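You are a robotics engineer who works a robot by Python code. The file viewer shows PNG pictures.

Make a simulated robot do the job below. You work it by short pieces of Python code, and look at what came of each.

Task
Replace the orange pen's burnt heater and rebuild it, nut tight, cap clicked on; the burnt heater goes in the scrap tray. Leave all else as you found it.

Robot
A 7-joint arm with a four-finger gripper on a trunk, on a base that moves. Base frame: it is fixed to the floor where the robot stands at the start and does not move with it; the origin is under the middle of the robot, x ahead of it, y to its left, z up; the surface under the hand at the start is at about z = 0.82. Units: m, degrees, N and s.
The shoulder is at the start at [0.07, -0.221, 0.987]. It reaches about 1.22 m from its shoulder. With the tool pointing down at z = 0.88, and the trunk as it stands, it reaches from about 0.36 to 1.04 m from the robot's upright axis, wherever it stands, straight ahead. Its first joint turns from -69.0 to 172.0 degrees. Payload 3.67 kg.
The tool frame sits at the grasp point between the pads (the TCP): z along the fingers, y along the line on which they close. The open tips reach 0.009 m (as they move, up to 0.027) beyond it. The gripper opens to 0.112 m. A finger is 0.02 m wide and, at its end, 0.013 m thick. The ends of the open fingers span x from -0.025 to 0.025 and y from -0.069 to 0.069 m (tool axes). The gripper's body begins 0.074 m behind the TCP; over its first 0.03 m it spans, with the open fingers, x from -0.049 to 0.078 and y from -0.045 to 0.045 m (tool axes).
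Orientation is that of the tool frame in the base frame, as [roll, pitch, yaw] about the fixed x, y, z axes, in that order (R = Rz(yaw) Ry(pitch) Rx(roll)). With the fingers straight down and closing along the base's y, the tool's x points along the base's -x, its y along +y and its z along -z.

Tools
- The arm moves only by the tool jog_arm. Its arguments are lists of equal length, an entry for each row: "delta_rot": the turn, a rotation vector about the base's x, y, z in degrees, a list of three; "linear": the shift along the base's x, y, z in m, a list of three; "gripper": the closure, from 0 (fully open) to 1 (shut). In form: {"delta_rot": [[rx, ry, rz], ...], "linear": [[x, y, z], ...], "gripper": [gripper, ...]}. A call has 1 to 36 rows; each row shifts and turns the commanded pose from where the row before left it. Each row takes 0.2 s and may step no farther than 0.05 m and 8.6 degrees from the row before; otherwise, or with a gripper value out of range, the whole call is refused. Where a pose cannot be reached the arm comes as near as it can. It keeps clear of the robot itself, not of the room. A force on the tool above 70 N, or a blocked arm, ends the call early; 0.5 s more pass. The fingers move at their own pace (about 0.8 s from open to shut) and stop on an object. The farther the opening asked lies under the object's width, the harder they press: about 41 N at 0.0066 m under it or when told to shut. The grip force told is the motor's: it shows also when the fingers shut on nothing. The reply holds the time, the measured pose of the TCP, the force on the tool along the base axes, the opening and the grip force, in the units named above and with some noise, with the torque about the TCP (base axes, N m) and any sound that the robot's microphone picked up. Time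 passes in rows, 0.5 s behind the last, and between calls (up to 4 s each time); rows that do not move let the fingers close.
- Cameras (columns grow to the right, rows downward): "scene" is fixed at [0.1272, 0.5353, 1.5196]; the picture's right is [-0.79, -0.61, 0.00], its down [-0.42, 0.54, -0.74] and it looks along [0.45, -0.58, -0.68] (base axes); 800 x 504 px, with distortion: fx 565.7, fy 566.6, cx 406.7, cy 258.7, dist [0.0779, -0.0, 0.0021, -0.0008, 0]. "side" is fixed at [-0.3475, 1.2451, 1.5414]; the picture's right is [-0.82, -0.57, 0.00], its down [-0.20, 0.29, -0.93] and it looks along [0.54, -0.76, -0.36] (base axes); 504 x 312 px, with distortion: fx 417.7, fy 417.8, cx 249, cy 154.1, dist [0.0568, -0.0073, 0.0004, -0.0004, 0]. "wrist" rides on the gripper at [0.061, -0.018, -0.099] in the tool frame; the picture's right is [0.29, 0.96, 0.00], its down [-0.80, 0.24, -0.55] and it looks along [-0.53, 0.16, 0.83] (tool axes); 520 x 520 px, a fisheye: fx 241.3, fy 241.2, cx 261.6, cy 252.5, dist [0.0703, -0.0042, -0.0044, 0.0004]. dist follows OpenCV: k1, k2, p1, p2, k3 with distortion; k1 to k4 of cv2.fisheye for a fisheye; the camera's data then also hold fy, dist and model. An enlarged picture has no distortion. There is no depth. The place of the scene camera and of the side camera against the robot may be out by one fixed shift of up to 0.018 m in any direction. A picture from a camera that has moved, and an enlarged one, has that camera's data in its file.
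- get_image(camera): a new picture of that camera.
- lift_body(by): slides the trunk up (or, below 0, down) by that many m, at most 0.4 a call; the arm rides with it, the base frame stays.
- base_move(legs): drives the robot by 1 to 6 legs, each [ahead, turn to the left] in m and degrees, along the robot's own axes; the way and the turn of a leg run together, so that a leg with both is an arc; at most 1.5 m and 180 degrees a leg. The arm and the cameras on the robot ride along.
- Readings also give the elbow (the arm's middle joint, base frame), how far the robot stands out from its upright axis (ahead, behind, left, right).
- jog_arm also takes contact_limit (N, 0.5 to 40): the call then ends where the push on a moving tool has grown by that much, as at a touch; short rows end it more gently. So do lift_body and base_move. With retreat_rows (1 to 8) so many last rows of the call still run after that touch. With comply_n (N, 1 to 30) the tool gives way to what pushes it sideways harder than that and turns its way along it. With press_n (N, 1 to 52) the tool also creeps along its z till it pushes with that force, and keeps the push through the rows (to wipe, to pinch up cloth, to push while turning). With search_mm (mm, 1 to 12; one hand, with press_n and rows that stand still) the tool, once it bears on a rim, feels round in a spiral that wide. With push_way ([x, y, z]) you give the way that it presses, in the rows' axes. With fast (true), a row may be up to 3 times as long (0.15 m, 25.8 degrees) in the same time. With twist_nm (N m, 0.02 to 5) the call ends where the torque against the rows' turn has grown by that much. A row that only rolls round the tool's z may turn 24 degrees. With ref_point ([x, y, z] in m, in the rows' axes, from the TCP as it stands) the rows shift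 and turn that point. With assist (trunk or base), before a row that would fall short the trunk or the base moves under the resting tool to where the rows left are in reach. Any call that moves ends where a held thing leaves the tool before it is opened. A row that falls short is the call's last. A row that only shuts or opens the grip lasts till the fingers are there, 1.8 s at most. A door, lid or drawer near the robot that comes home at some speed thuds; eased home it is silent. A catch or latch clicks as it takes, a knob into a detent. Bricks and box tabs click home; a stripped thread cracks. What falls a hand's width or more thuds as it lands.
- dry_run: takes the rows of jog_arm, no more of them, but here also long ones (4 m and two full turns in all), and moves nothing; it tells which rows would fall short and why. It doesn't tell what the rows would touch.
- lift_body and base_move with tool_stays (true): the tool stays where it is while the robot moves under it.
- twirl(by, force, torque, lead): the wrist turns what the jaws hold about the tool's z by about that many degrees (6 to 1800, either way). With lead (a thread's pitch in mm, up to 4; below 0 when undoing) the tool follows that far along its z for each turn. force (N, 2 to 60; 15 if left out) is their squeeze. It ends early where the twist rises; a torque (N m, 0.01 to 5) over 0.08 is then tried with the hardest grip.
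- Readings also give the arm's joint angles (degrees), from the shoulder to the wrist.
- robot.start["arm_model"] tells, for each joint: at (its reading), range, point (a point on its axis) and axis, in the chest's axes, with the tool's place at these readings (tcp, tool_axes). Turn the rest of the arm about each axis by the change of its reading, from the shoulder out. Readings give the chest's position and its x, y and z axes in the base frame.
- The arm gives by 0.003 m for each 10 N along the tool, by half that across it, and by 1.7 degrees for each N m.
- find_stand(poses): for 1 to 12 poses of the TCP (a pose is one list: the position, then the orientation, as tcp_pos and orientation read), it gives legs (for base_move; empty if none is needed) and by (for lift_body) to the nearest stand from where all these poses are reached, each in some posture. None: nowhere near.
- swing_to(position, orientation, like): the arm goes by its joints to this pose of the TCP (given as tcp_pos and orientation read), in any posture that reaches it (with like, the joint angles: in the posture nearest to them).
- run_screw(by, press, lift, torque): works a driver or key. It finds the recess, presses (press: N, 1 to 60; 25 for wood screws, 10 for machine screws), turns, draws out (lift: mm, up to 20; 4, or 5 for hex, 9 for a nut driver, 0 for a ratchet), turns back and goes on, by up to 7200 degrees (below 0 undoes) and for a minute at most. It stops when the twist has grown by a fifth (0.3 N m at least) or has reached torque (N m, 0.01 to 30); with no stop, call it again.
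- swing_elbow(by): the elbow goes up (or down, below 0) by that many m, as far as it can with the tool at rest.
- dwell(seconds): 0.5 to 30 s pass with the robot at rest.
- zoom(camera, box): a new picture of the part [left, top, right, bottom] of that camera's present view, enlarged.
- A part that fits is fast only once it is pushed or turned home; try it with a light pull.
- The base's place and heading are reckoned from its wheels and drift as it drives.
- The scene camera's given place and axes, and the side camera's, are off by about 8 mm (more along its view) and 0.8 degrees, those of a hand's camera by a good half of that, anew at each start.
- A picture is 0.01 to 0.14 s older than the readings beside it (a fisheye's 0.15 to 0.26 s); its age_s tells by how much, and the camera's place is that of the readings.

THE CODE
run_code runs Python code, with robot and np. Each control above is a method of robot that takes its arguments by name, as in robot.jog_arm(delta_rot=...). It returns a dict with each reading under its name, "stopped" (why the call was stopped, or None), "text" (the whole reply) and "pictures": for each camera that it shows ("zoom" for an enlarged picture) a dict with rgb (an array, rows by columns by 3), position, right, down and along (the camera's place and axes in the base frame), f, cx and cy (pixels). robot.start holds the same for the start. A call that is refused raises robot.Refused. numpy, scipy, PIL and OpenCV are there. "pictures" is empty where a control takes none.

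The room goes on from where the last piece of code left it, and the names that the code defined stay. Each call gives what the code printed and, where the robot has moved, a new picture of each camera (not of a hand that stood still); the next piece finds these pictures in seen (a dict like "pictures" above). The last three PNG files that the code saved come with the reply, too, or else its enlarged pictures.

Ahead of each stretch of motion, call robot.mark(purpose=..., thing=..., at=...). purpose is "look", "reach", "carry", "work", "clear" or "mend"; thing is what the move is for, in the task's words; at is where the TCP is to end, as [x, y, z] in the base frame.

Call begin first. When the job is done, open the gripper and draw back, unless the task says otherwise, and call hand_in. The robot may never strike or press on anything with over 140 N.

Request:
begin()

```text
The code runs in /workdir/runs/start0.
time_s: 0.0
tcp_pos: [0.5699, 0.08, 1.1281]
orientation: [180.0, 0.0, 180.0]
wrist_force: [0.4, -0.3, 0.0]
ft_torque: [0.0, -0.05, -0.03]
gripper_width: 0.1122
finger_force: 0.0
joint angles: [169.6, -1.7, 34.1, 102.0, -4.8, -68.5, 35.6]
elbow: [0.1931, -0.1865, 1.4926]
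trunk travel left (down, up): [-0.435, 0.405]
robot x, y, heading: [-0.0002, -0.0014, -0.3]
stands out: [0.634, 0.28, 0.3, 0.3]
chest position: [-0.0001, 0.0006, 0.9869]
chest axes: [[1.0, 0.0, -0.0001], [0.0, 1.0, 0.0002], [0.0001, -0.0002, 1.0]]
at 0 s; pictures: scene, wrist, side
```

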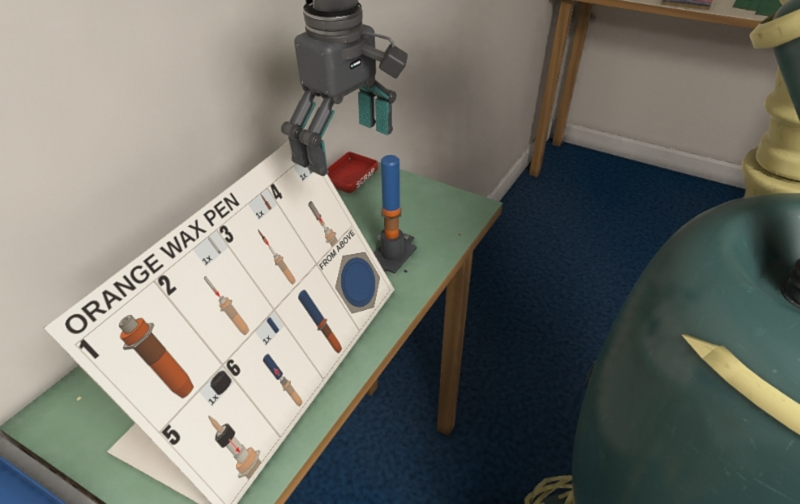

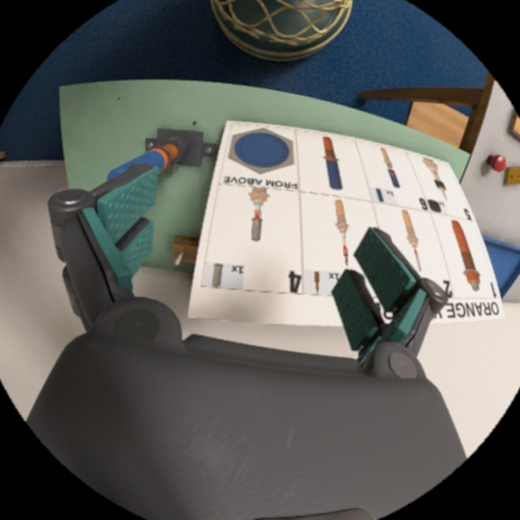

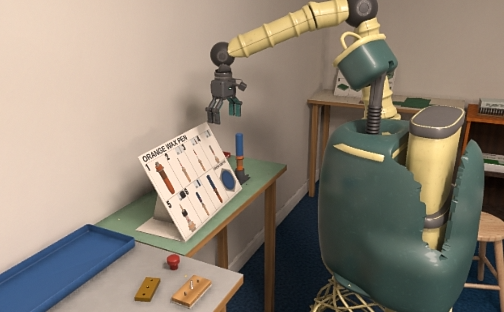

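```python
from PIL import Image
print(robot.start.keys())
print(robot.start['arm_model'])
def save(p,name):
    Image.fromarray(p['rgb']).save(name)
def zoom(cam,box,name):
    r=robot.zoom(camera=cam,box=box)
    p=r['pictures']['zoom']
    save(p,name)
    return p
z1=zoom('scene',[40,220,280,420],'z1.png')
z2=zoom('scene',[200,130,420,330],'z2.png')
z3=zoom('scene',[150,290,370,504],'z3.png')
print({k:v for k,v in z1.items() if k!='rgb'}, z1['rgb'].shape)
```

```text
dict_keys(['stopped', 'text', 'time_s', 'tcp_pos', 'orientation', 'wrist_force', 'ft_torque', 'gripper_width', 'finger_force', 'joint angles', 'elbow', 'trunk travel left (down, up)', 'robot x, y, heading', 'stands out', 'chest position', 'chest axes', 'pictures', 'arm_model'])
{'at': [169.6, -1.66, 34.11, 101.99, -4.79, -68.51, 35.62], 'range': [[-66.0, 170.0], [-23.0, 147.0], [-147.0, 147.0], [2.0, 144.0], [-164.0, 164.0], [-115.0, 115.0], [-172.0, 172.0]], 'point': [[0.0699, -0.136, 0.0001], [0.0699, -0.2213, 0.0001], [0.098, -0.2168, 0.1535], [0.1933, -0.1857, 0.5053], [0.3221, -0.0971, 0.483], [0.5689, 0.0799, 0.3635], [0.569, 0.0799, 0.3085]], 'axis': [[0.0, -1.0, 0.0002], [0.9836, 0.0, -0.1805], [0.1804, 0.0291, 0.9832], [-0.556, 0.8276, 0.0775], [0.7562, 0.5423, -0.3661], [0.5828, -0.8126, 0.0002], [0.0002, 0.0, -1.0]], 'slides': [False, False, False, False, False, False, False], 'tcp': [0.569, 0.0799, 0.142], 'tool_axes': [[-1.0, -0.0006, -0.0002], [-0.0006, 1.0, 0.0], [0.0002, 0.0, -1.0]]}
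{'position': array([0.1272, 0.5353, 1.5196]), 'right': array([-0.7894, -0.6139,  0.    ]), 'down': array([-0.416 ,  0.535 , -0.7353]), 'along': array([ 0.4514, -0.5805, -0.6777]), 'f': 1447.5, 'cx': 1014.5, 'cy': 98.5, 'age_s': 0.025} (506, 800, 3)
at 0 s; pictures: z1.png, z2.png, z3.png
```

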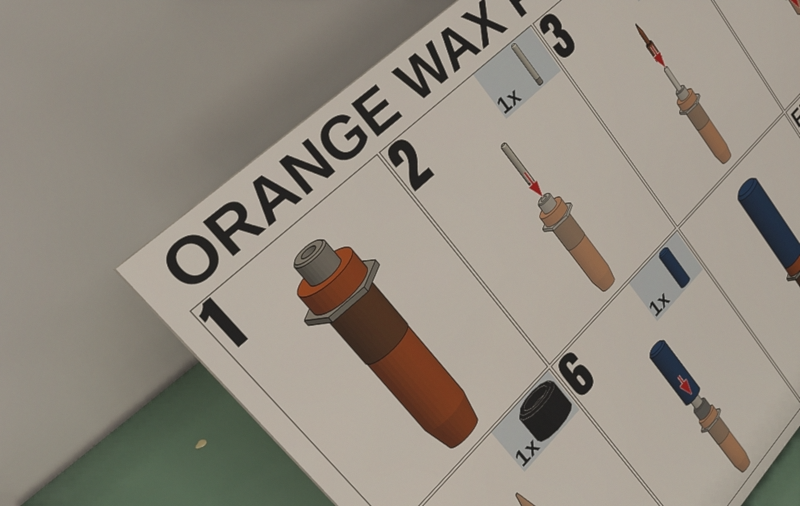

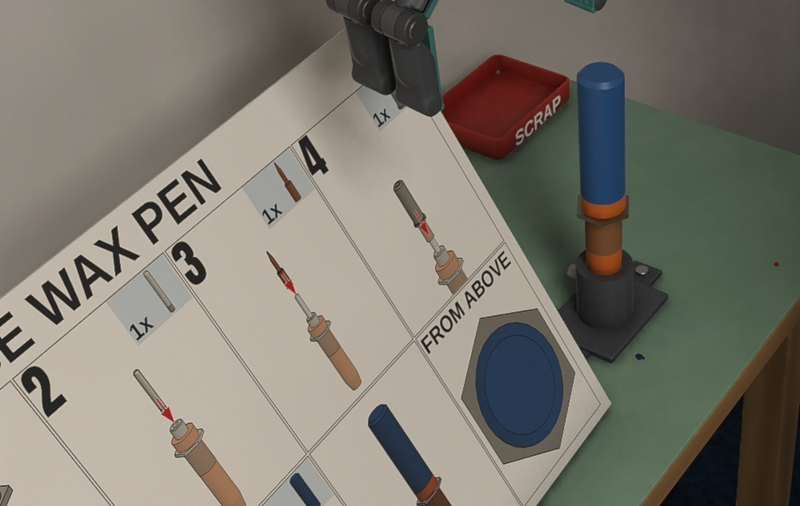

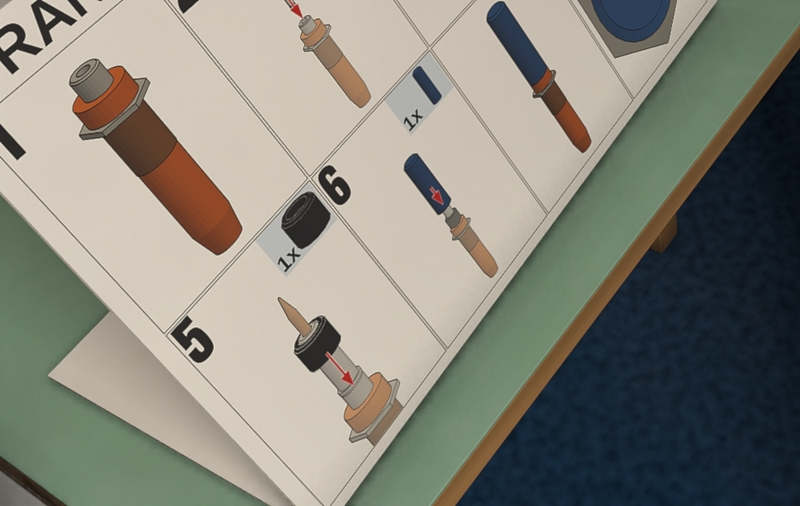

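```python
z1=zoom('wrist',[100,110,260,290],'z1.png')
z2=zoom('side',[90,90,300,270],'z2.png')
z3=zoom('side',[100,230,260,312],'z3.png')
```

```text
at 0 s; pictures: z1.png, z2.png, z3.png
```

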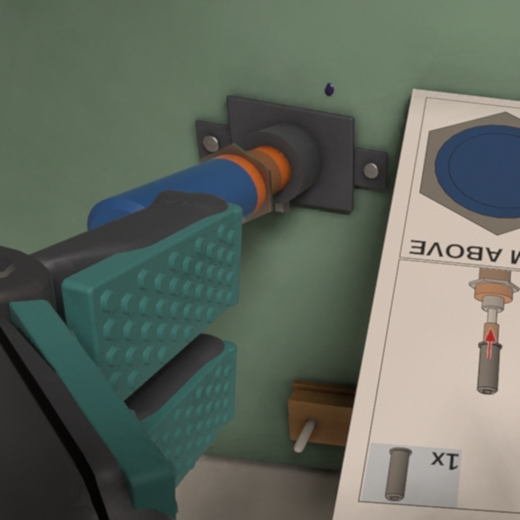

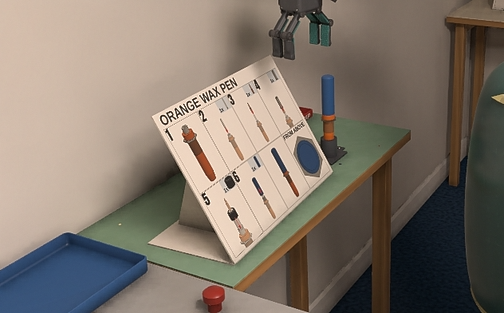

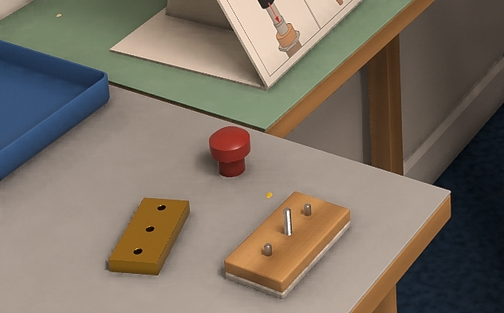

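```python
import cv2
from scipy.spatial.transform import Rotation as Rot
np.set_printoptions(precision=4,suppress=True,linewidth=160)
S=robot.start['pictures']
for k,p in S.items(): print(k,{a:b for a,b in p.items() if a!='rgb'})
def ray(p,u,v):
    fx=p['f']; fy=p.get('fy',fx)
    K=np.array([[fx,0,p['cx']],[0,fy,p['cy']],[0,0,1.]])
    pt=np.array([[[u,v]]],float)
    if 'dist' in p and p['dist'] is not None:
        if 'fish' in str(p.get('model','')):
            x,y=cv2.fisheye.undistortPoints(pt,K,np.array(p['dist'],float))[0,0]
        else:
            x,y=cv2.undistortPoints(pt,K,np.array(p['dist'],float))[0,0]
    else:
        x=(u-p['cx'])/fx; y=(v-p['cy'])/fy
    d=x*np.array(p['right'])+y*np.array(p['down'])+np.array(p['along'])
    return np.array(p['position'],float),d/np.linalg.norm(d)
def onz(p,u,v,z):
    o,d=ray(p,u,v); return o+d*(z-o[2])/d[2]
def tri(*rs):
    A=np.zeros((3,3));b=np.zeros(3)
    for o,d in rs:
        M=np.eye(3)-np.outer(d,d);A+=M;b+=M@o
    x=np.linalg.solve(A,b)
    return x,[round(float(np.linalg.norm(np.cross(x-o,d))),4) for o,d in rs]
def proj(p,X):
    X=np.atleast_2d(np.array(X,float))-np.array(p['position'])
    c=np.stack([X@p['right'],X@p['down'],X@p['along']],1)
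    fx=p['f']; fy=p.get('fy',fx)
    K=np.array([[fx,0,p['cx']],[0,fy,p['cy']],[0,0,1.]])
    if 'dist' in p and p['dist'] is not None:
        if 'fish' in str(p.get('model','')):
            return cv2.fisheye.projectPoints(c[None],np.zeros(3),np.zeros(3),K,np.array(p['dist'],float))[0][0]
        return cv2.projectPoints(c,np.zeros(3),np.zeros(3),K,np.array(p['dist'],float))[0][:,0]
    return np.stack([fx*c[:,0]/c[:,2]+p['cx'],fy*c[:,1]/c[:,2]+p['cy']],1)
zw=z1
print('screws',onz(zw,211,143,.825),onz(zw,371,171,.825))
print('speck',onz(zw,329,89,.82), onz(S['scene'],406,271,.82), tri(ray(zw,329,89),ray(S['scene'],406,271)))
print('block',onz(zw,289,400,.84),onz(zw,289,440,.84),onz(zw,310,424,.84))
print('card corner low',tri(ray(S['wrist'],226,121),ray(S['scene'],395,291)))
print('card corner hi',tri(ray(S['wrist'],188,318),ray(S['side'],206,122)))
print('card corner hi2',tri(ray(S['scene'],45,328),ray(S['side'],138,156)))
print('tray',onz(S['scene'],352,172,.83))
print('cap top',tri(ray(S['scene'],390,160),ray(S['side'],239,135)))
z2=zoom('scene',[320,140,440,280],'z2.png')
z3=zoom('wrist',[190,160,400,320],'z3.png')
```

```text
scene {'position': array([0.1272, 0.5353, 1.5196]), 'right': array([-0.7894, -0.6139,  0.    ]), 'down': array([-0.416 ,  0.535 , -0.7353]), 'along': array([ 0.4514, -0.5805, -0.6777]), 'f': 565.7, 'cx': 406.7, 'cy': 258.7, 'fy': 566.6, 'dist': array([ 0.0779, -0.    ,  0.0021, -0.0008,  0.    ]), 'model': 'radial', 'age_s': 0.025}
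wrist {'position': array([0.509 , 0.0605, 1.2279]), 'right': array([-0.2879,  0.9577, -0.0012]), 'down': array([0.7974, 0.2404, 0.5535]), 'along': array([ 0.5303,  0.1583, -0.8329]), 'f': 241.3, 'cx': 261.6, 'cy': 252.5, 'fy': 241.2, 'dist': array([ 0.0703, -0.0042, -0.0044,  0.0004]), 'model': 'fisheye', 'age_s': 0.246}
side {'position': array([-0.3475,  1.2451,  1.5414]), 'right': array([-0.8183, -0.5748,  0.    ]), 'down': array([-0.2049,  0.2917, -0.9343]), 'along': array([ 0.5371, -0.7645, -0.3565]), 'f': 417.7, 'cx': 249.0, 'cy': 154.1, 'fy': 417.8, 'dist': array([ 0.0568, -0.0073,  0.0004, -0.0004,  0.    ]), 'model': 'radial', 'age_s': 0.026}
screws [ 0.6114 -0.1066  0.825 ] [ 0.5981 -0.0037  0.825 ]
speck [ 0.5592 -0.0377  0.82  ] [ 0.5743 -0.0377  0.82  ] (array([ 0.5617, -0.0306,  0.8336]), [0.0056, 0.0056])
block [ 0.7863 -0.037   0.84  ] [ 0.8272 -0.0335  0.84  ] [ 0.8052 -0.018   0.84  ]
card corner low (array([0.5482, 0.0166, 0.8301]), [0.0059, 0.0059])
card corner hi (array([0.7058, 0.0421, 1.0709]), [0.0004, 0.0004])
card corner hi2 (array([0.634 , 0.454 , 1.0773]), [0.0064, 0.0064])
tray [ 0.8482 -0.2002  0.83  ]
cap top (array([ 0.6508, -0.0971,  0.99  ]), [0.0032, 0.0032])
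at 0 s; pictures: z2.png, z3.png
```

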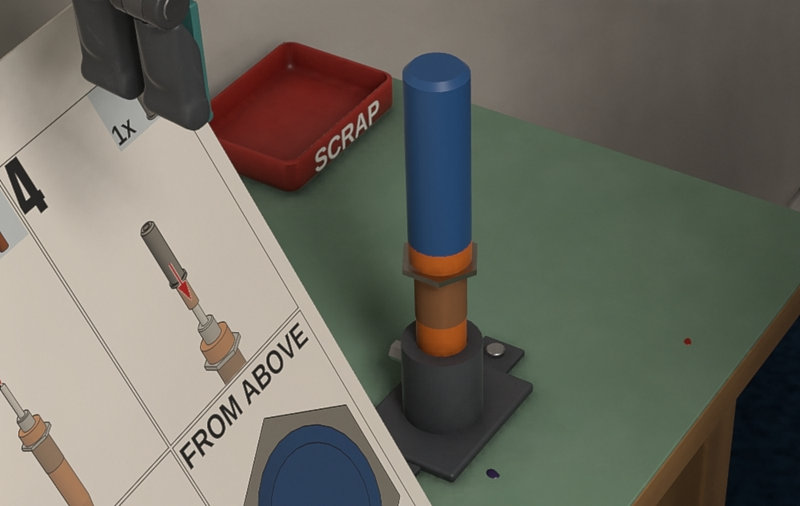

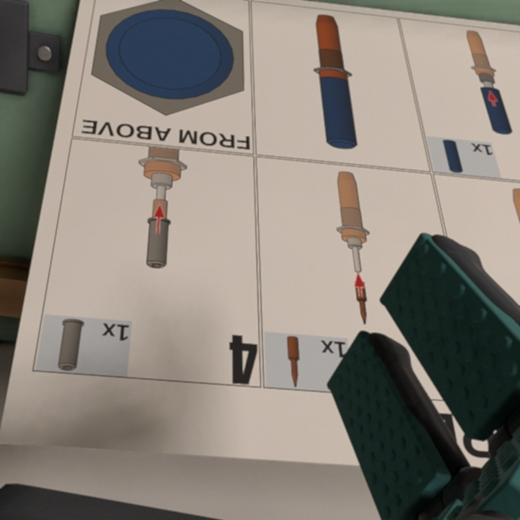

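```python
zs=z2
a=zoom('scene',[270,70,410,180],'z1.png')
b=zoom('wrist',[40,150,220,330],'z2.png')
c=zoom('wrist',[310,210,470,370],'z3.png')
# pen heights along the vertical through its foot
foot=onz(zs,443,408,0.826); print(foot)
def height(p,u,v,xy):
    o,d=ray(p,u,v); t=np.dot(np.array(xy[:2])-o[:2],d[:2])/np.dot(d[:2],d[:2]); return o+t*d
for nm,(u,v) in dict(captop=(436,67),capbot=(440,236),hexa=(440,258),holder=(442,343)).items(): 
    X=height(zs,u,v,foot); print(nm,X, np.dot(X-zs['position'],zs['along'])/zs['f']*1000,'mm/px')
```

```text
[ 0.6198 -0.0543  0.826 ]
captop [ 0.6194 -0.0546  1.0273] 0.4381058666938574 mm/px
capbot [ 0.6194 -0.0546  0.9346] 0.46873653755359856 mm/px
hexa [ 0.6196 -0.0544  0.9216] 0.47303678593597925 mm/px
holder [ 0.6196 -0.0544  0.8689] 0.49044130880903497 mm/px
at 0 s; pictures: z1.png, z2.png, z3.png
```

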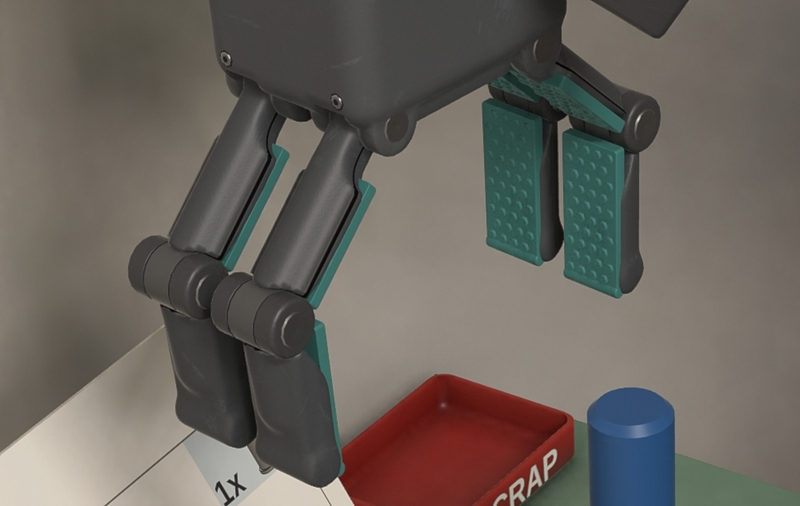

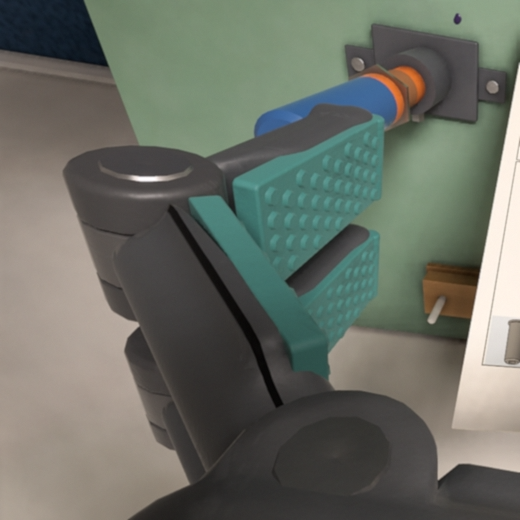

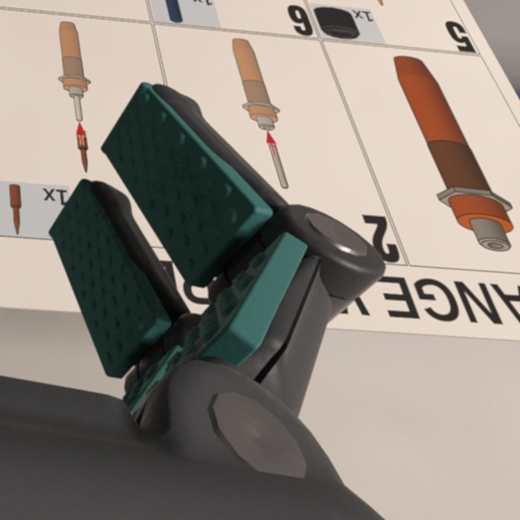

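```python
def Rm(o): return Rot.from_euler('xyz',o,degrees=True).as_matrix()
st=robot.start
P0=np.array(st['tcp_pos']);R0=Rm(st['orientation'])
def overlay(p,pts,name,scale=2,col=(255,0,0)):
    im=cv2.resize(p['rgb'],None,fx=scale,fy=scale,interpolation=cv2.INTER_CUBIC)
    for u,v in (proj(p,pts) if len(pts) else []):
        cv2.drawMarker(im,(int(round((u+.5)*scale-.5)),int(round((v+.5)*scale-.5))),col,cv2.MARKER_CROSS,10,1)
    Image.fromarray(im).save(name)
pts=[P0+R0@np.array([x,y,0.009]) for x in(-.025,-.005,.005,.025) for y in(-.0561,.0561)]
fl0=zoom('wrist',[100,155,210,265],'z1.png'); fr0=zoom('wrist',[315,215,425,325],'z2.png')
overlay(fl0,pts,'z1.png');overlay(fr0,pts,'z2.png');overlay(a,pts,'z3.png')
sg0=a
```

```text
at 0 s; pictures: z1.png, z2.png, z3.png
```

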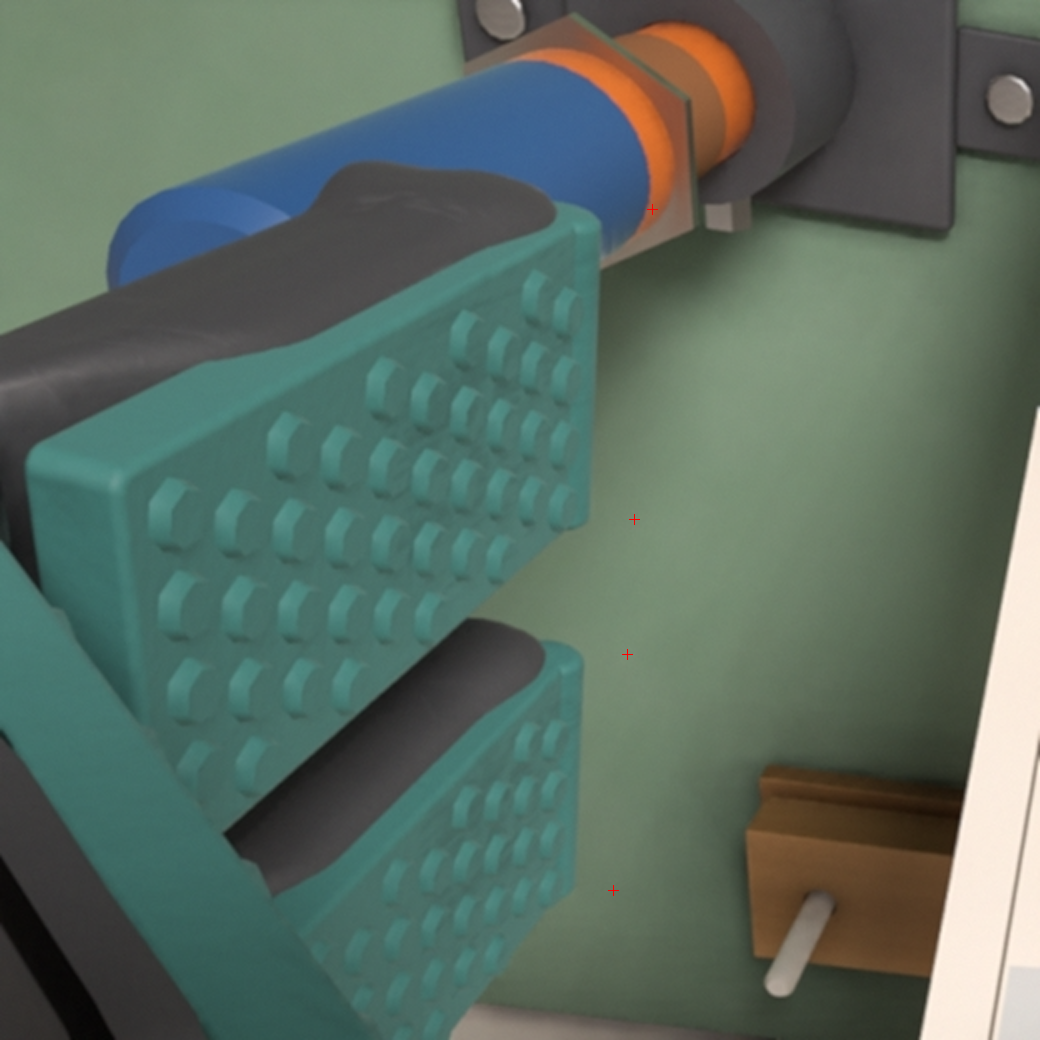

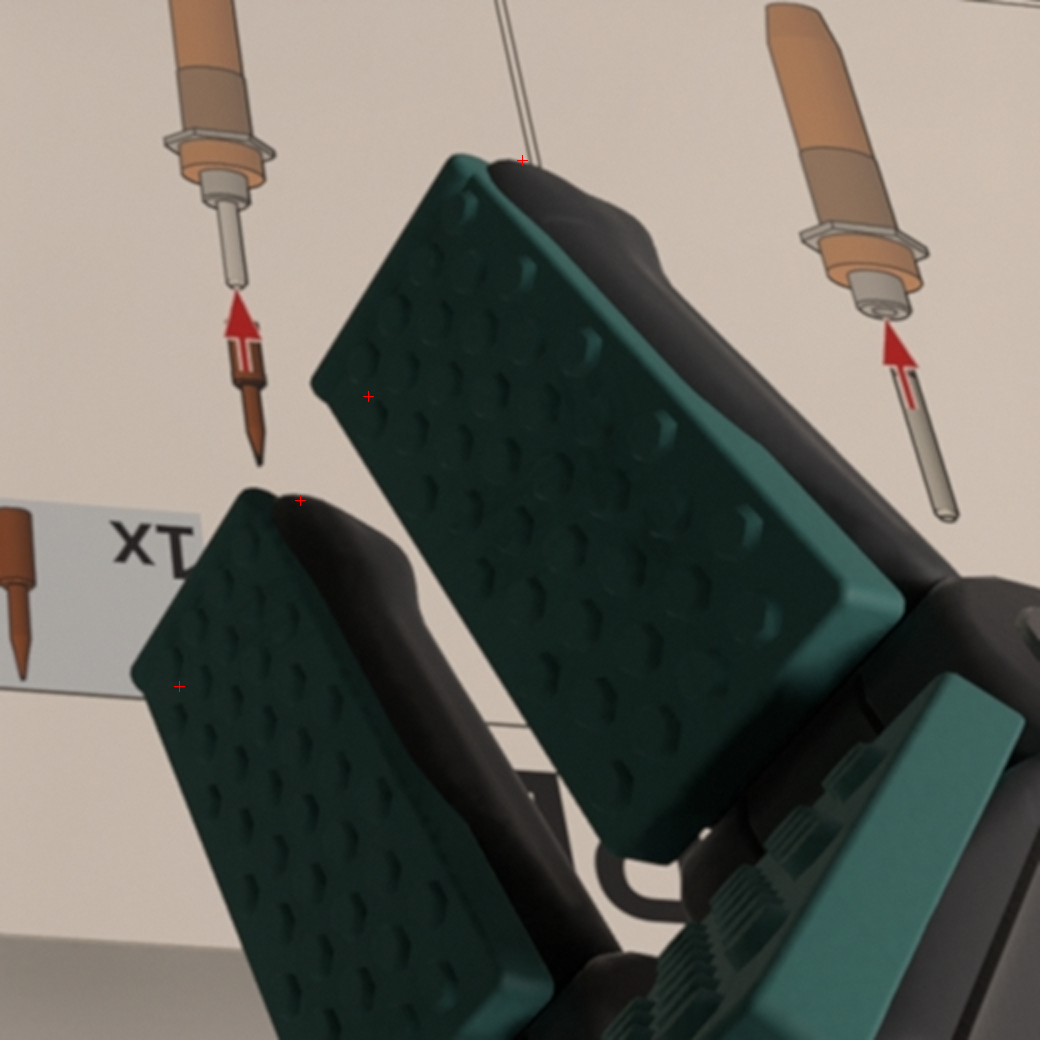

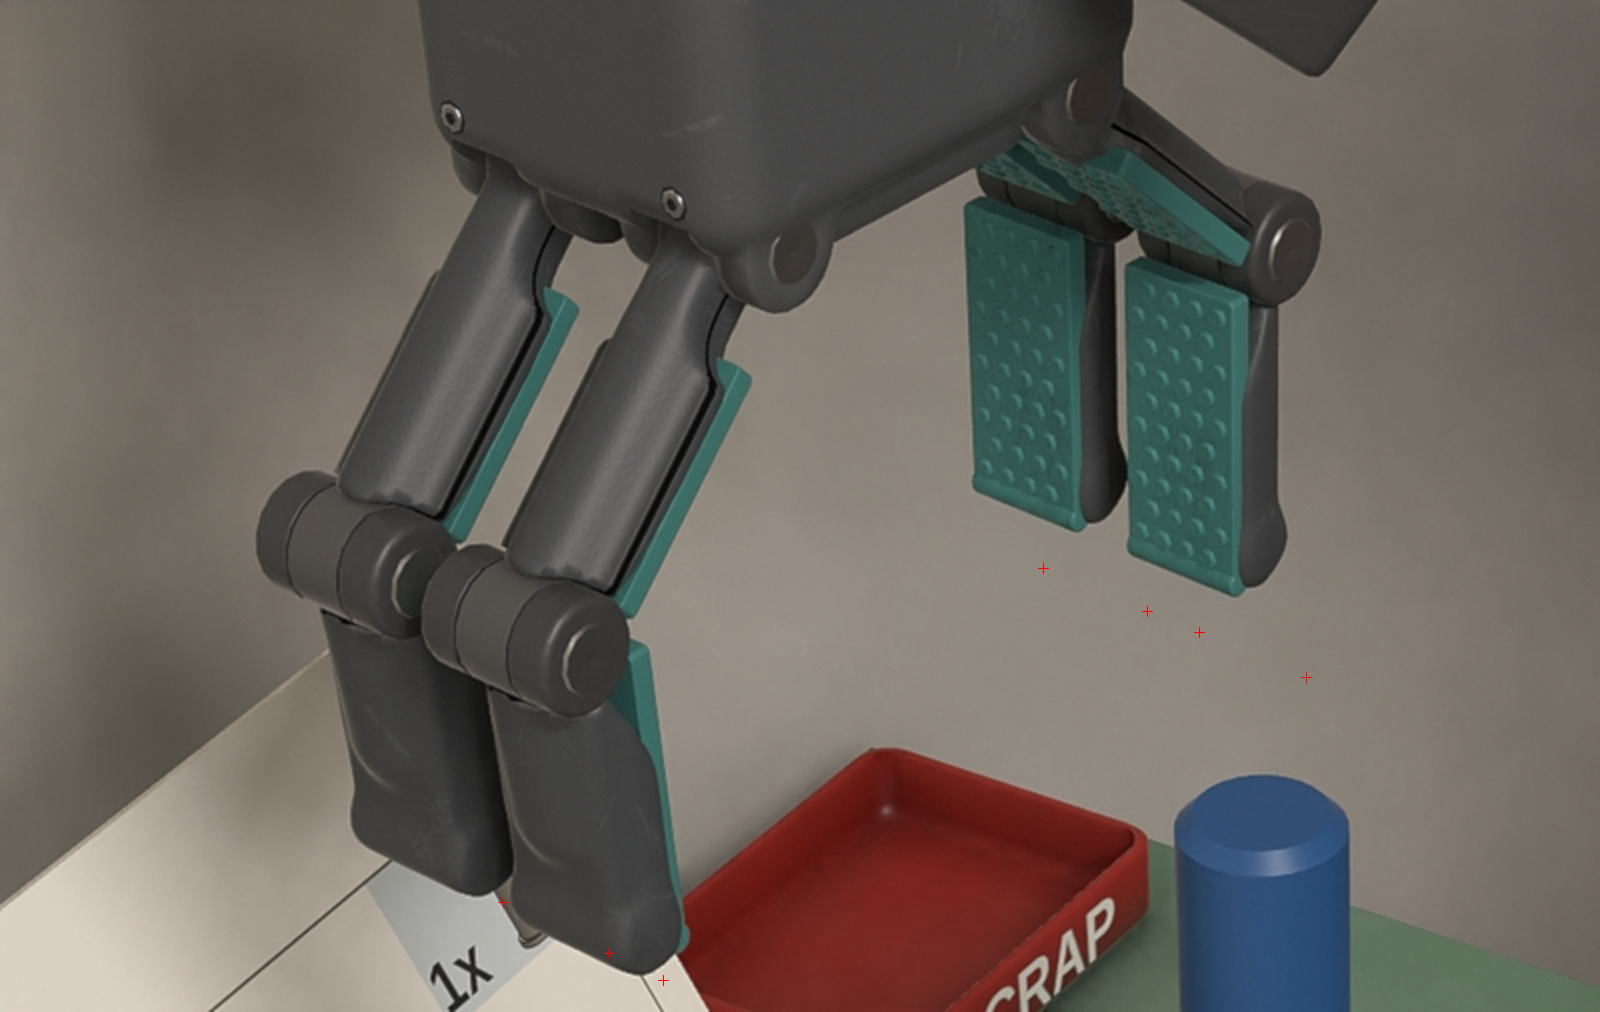

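```python
for i in range(6):
    r=robot.get_image(camera='wrist')
    p=r['pictures']['wrist']
    print(r.get('tcp_pos'),r.get('orientation'),p['position'],p['right'],p['along'])
print(r['text'])
for p in (fl0,fr0,zw): print({a:b for a,b in p.items() if a!='rgb'})
```

```text
None None [0.509  0.0605 1.2279] [-0.2879  0.9577 -0.0012] [ 0.5303  0.1583 -0.8329]
None None [0.509  0.0605 1.2279] [-0.2879  0.9577 -0.0012] [ 0.5303  0.1583 -0.8329]
None None [0.509  0.0605 1.2279] [-0.2879  0.9577 -0.0012] [ 0.5303  0.1583 -0.8329]
None None [0.509  0.0605 1.2279] [-0.2879  0.9577 -0.0012] [ 0.5303  0.1583 -0.8329]
None None [0.509  0.0605 1.2279] [-0.2879  0.9577 -0.0012] [ 0.5303  0.1583 -0.8329]
None None [0.509  0.0605 1.2279] [-0.2879  0.9577 -0.0012] [ 0.5303  0.1583 -0.8329]
taken
{'position': array([0.509 , 0.0605, 1.2279]), 'right': array([-0.2879,  0.9577, -0.0012]), 'down': array([0.7974, 0.2404, 0.5535]), 'along': array([ 0.5303,  0.1583, -0.8329]), 'f': 885.5, 'cx': 711.5, 'cy': 448.4, 'age_s': 0.246}
{'position': array([0.509 , 0.0605, 1.2279]), 'right': array([-0.2879,  0.9577, -0.0012]), 'down': array([0.7974, 0.2404, 0.5535]), 'along': array([ 0.5303,  0.1583, -0.8329]), 'f': 910.6, 'cx': -204.7, 'cy': 180.3, 'age_s': 0.246}
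{'position': array([0.509 , 0.0605, 1.2279]), 'right': array([-0.2879,  0.9577, -0.0012]), 'down': array([0.7974, 0.2404, 0.5535]), 'along': array([ 0.5303,  0.1583, -0.8329]), 'f': 556.1, 'cx': 500.2, 'cy': 420.8, 'age_s': 0.246}
at 0 s; pictures: none, as the robot has not moved
```

```python
from scipy.optimize import least_squares
def camR(p):
    M=np.stack([p['right'],p['down'],p['along']],1); U,_,V=np.linalg.svd(M); return U@V
def corr(p,c):
    R=camR(p); q=dict(p); q['position']=np.array(p['position'])+R@c[:3]
    R2=R@Rot.from_rotvec(c[3:6]).as_matrix(); q['right'],q['down'],q['along']=R2.T; return q
h=lambda u,v,s=2:((u+.5)/s-.5,(v+.5)/s-.5)
fobs=[(fl0,.025,-1,h(600,213)),(fl0,.005,-1,h(588,528)),(fl0,-.005,-1,h(583,650)),(fl0,-.025,-1,h(574,895)),
      (fr0,.025,1,h(452,152)),(fr0,.005,1,h(309,387)),(fr0,-.005,1,h(243,487)),(fr0,-.025,1,h(129,677))]
def res(x):
    r=[]
    for p,fx,s,uv in fobs:
        xx=np.sign(fx)*(0.015+ (0.010+x[8])*(1 if abs(fx)>.01 else -1))
        r+=list((proj(corr(p,x),P0+R0@[xx,s*(.0561+x[6]),.009+x[7]])[0]-uv)/1.5)
    return r+list(x[:3]/.003)+list(x[3:6]/np.radians(.35))+list(x[6:9]/.001)
s=least_squares(res,np.zeros(9),x_scale=.001);print(s.x[:3]*1000,np.degrees(s.x[3:6]),s.x[6:]*1000,np.round(s.fun,1))
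CW=s.x[:6].copy()
q=corr(zw,CW)
print('screws',onz(q,211,143,.827),onz(q,371,171,.827),(onz(q,211,143,.827)+onz(q,371,171,.827))/2)
print('speck',onz(q,329,89,.82),'red',onz(corr(S['wrist'],CW),119,98,.82))
sobs=[(sg0,P0+R0@[-.025,-.0561,.009],h(973,487)),(sg0,P0+R0@[-.005,-.0561,.009],h(1078,531)),(sg0,P0+R0@[.005,-.0561,.009],h(1128,551)),(sg0,P0+R0@[.025,-.0561,.009],h(1237,596)),
 (zs,onz(q,211,143,.827),(495,348)),(zs,onz(q,329,89,.82),(492,473)),(zs,onz(corr(S['wrist'],CW),119,98,.82),(687,341))]
def res2(x):
    r=[]
    for p,X,uv in sobs: r+=list((proj(corr(p,x),X)[0]-uv)/4)
    return r+list(x[:3]/.01)+list(x[3:6]/np.radians(.6))
s=least_squares(res2,np.zeros(6),x_scale=.001);print(s.x[:3]*1000,np.degrees(s.x[3:6]),np.round(s.fun,1));CS=s.x.copy()
q=corr(zs,CS);foot=onz(q,443,408,0.826); print(foot)
for nm,(u,v) in dict(captop=(436,67),capbot=(440,236),hexa=(440,258),holder=(442,343)).items(): print(nm,height(q,u,v,foot))
print('tray',[onz(q,*uv,.845) for uv in[(290,42),(392,72),(292,165)]])
q=corr(S['scene'],CS);print('table',[onz(q,*uv,.82) for uv in[(501,202),(400,166),(275,503),(0,427)]])
```

```text
[ 3.2976  0.4565 -1.7683] [0.0755 0.1594 0.3249] [0.0732 0.1913 0.2374] [ 0.1  0.3  0.  -0.5  0.   1.  -0.1 -0.9  0.9 -0.6 -1.   0.6  0.6  0.1 -0.6 -0.1  1.1  0.2 -0.6  0.2  0.5  0.9  0.1  0.2  0.2]
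screws [ 0.6078 -0.1014  0.827 ] [0.595  0.0011 0.827 ] [ 0.6014 -0.0501  0.827 ]
speck [ 0.5564 -0.0332  0.82  ] red [ 0.5374 -0.1744  0.82  ]
[4.9867 9.3389 5.8743] [-0.0562  0.4079 -0.1926] [-0.   0.1 -0.2 -0.   0.2  0.2 -0.   0.2 -0.1 -0.2  0.1 -0.1  0.2 -0.2  0.5  0.9  0.6 -0.1  0.7 -0.3]
[ 0.6002 -0.0497  0.826 ]
captop [ 0.6009 -0.0491  1.024 ]
capbot [ 0.6004 -0.0495  0.9329]
hexa [ 0.6005 -0.0494  0.9201]
holder [ 0.6002 -0.0496  0.8683]
tray [array([ 0.8635, -0.2313,  0.845 ]), array([ 0.7947, -0.2442,  0.845 ]), array([ 0.7782, -0.138 ,  0.845 ])]
table [array([ 0.5277, -0.3096,  0.82  ]), array([ 0.7673, -0.2855,  0.82  ]), array([0.4342, 0.3811, 0.82  ]), array([0.7947, 0.5238, 0.82  ])]
at 0 s; pictures: none, as the robot has not moved
```

```python
RD=Rm([180,0,180])
cmdP=np.array([0.5699,0.0795,1.1287]); cmdR=RD.copy(); cmdG=0.0
LOG=[]
def G(w): return float(np.clip(1-w/0.1122,0,1))
def show(r):
    LOG.append(r)
    print('stopped:',r['stopped'],'| tcp',r['tcp_pos'],'ori',r['orientation'],'F',r['wrist_force'],'T',r['ft_torque'],'w',r['gripper_width'],'ff',r['finger_force'],'q',r['joint angles'])
    known=('time_s','tcp_pos','orientation','wrist_force','ft_torque','gripper_width','finger_force','joint angles','elbow','trunk','robot x','stands','chest')
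    for l in r['text'].splitlines():
        if not l.startswith(known): print('   >',l)
def plan(way,R=None,g=None,vmax=0.04,acc=0.015,blend=0.03,gspan=(0,1),still=0,rspan=(0,1)):
    pts=[cmdP.copy()]+[np.array(w,float) for w in way]
    path=[pts[0]]
    for i in range(1,len(pts)-1):
        a,b,c=pts[i-1:i+2]; la=np.linalg.norm(b-a); lc=np.linalg.norm(c-b)
        d=min(blend,la/2,lc/2); p0=b+(a-b)/la*d; p2=b+(c-b)/lc*d
        path+=[(1-t)**2*p0+2*t*(1-t)*b+t*t*p2 for t in np.linspace(0,1,12)]
    path=np.array(path+[pts[-1]]); s=np.r_[0,np.cumsum(np.linalg.norm(np.diff(path,axis=0),axis=1))]; L=s[-1]
    rv=np.zeros(3) if R is None else np.degrees(Rot.from_matrix(R@cmdR.T).as_rotvec())
    n=1
    while True:
        k=np.arange(n)+.5; v=np.minimum(vmax,acc*np.minimum(k,n-k))
        fr=np.r_[0,np.cumsum(v)]/v.sum(); rr=np.clip((fr-rspan[0])/(rspan[1]-rspan[0]),0,1)
        if v.sum()>=L and np.diff(rr).max()*np.linalg.norm(rv)<=8.4: break
        n+=1
    Pn=np.stack([np.interp(fr*L,s,path[:,j]) for j in range(3)],1) if L>0 else np.repeat(path[:1],n+1,0)
    g=cmdG if g is None else g
    gs=cmdG+(g-cmdG)*np.clip((fr[1:]-gspan[0])/(gspan[1]-gspan[0]),0,1)
    return dict(linear=np.diff(Pn,axis=0).tolist()+[[0,0,0]]*still,delta_rot=np.outer(np.diff(rr),rv).tolist()+[[0,0,0]]*still,gripper=[float(x) for x in gs]+[float(g)]*still)
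def go(way,R=None,g=None,opts={},**k):
    global cmdP,cmdR,cmdG
    rows=plan(way,R,g,**k); r=robot.jog_arm(**rows,**opts)
    cmdP=np.array(way[-1],float); cmdG=rows['gripper'][-1]
    if R is not None: cmdR=R.copy()
    if r['stopped']: cmdP=np.array(r['tcp_pos'])
    show(r); return r
def grip(g,n=1,**opts):
    global cmdG
    gs=list(g) if hasattr(g,'__len__') else [g]*n
    r=robot.jog_arm(linear=[[0,0,0]]*len(gs),delta_rot=[[0,0,0]]*len(gs),gripper=[float(x) for x in gs],**opts); cmdG=gs[-1]; show(r); return r
rows=plan([[0.598,-0.04,1.11],[0.601,-0.050,1.065]],g=G(0.06))
print(len(rows['linear']),robot.dry_run(**rows)['text'])
wp=np.array([cmdP,[.601,-.05,1.065],[.601,-.05,.96],[.601,-.05,1.15],[.6,-.22,1.1],[.6,-.22,.85],[.82,-.19,.95],[.82,-.02,1.0],[.82,-.02,.88]])
print(robot.dry_run(linear=np.diff(wp,axis=0).tolist(),delta_rot=[[0,0,0]]*8,gripper=[0]*8)['text'])
robot.mark(purpose='reach',thing='cap',at=[0.601,-0.050,1.065])
r=go([[0.598,-0.04,1.11],[0.601,-0.050,1.065]],g=G(0.06))
```

```text
7 every row is in reach
every row is in reach
stopped: None | tcp [0.6004, -0.0505, 1.0659] ori [180.0, -0.2, -179.8] F [-0.4, -0.1, -0.5] T [0.03, 0.0, -0.02] w 0.0597 ff 0.1 q [159.9, 17.8, 37.6, 110.0, -28.2, -66.7, 44.9]
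   > joints allow a turn about the tool's z of: [150.0, -250.0]
at 2 s; pictures: scene, wrist, side
```

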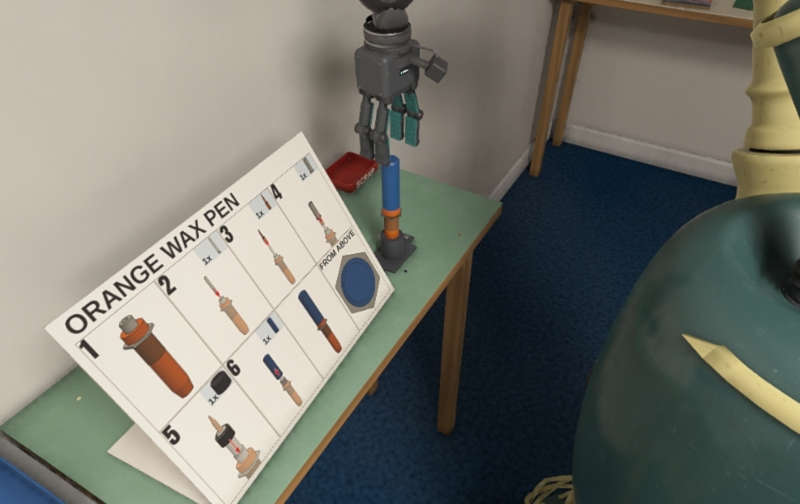

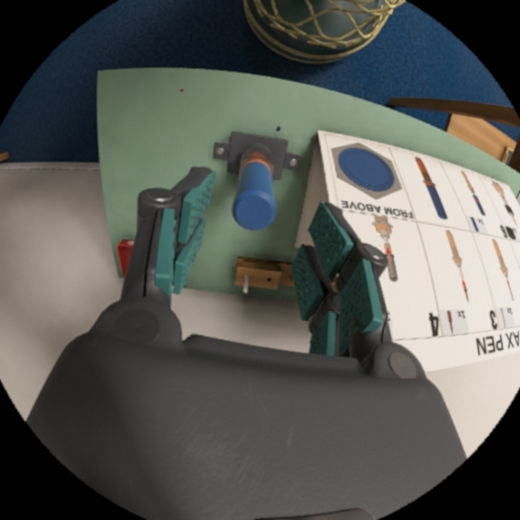

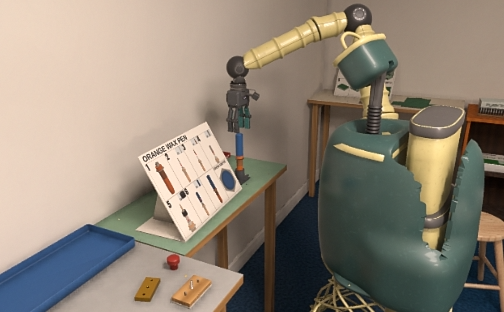

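```python
V1=dict(seen); r1=r
b1=zoom('wrist',[225,240,305,320],'z1.png'); overlay(b1,[],'z1.png')
c1=zoom('wrist',[200,115,320,235],'z2.png'); overlay(c1,[],'z2.png')
f1=zoom('wrist',[175,145,355,325],'z3.png'); overlay(f1,[],'z3.png')
s1=robot.zoom(camera='scene',box=[340,80,450,190])['pictures']['zoom']
print(b1['position'],b1['right'],b1['along'])
```

```text
[ 0.5407 -0.0689  1.1639] [-0.2898  0.957   0.0017] [ 0.5257  0.1608 -0.8354]
at 2 s; pictures: z1.png, z2.png, z3.png
```

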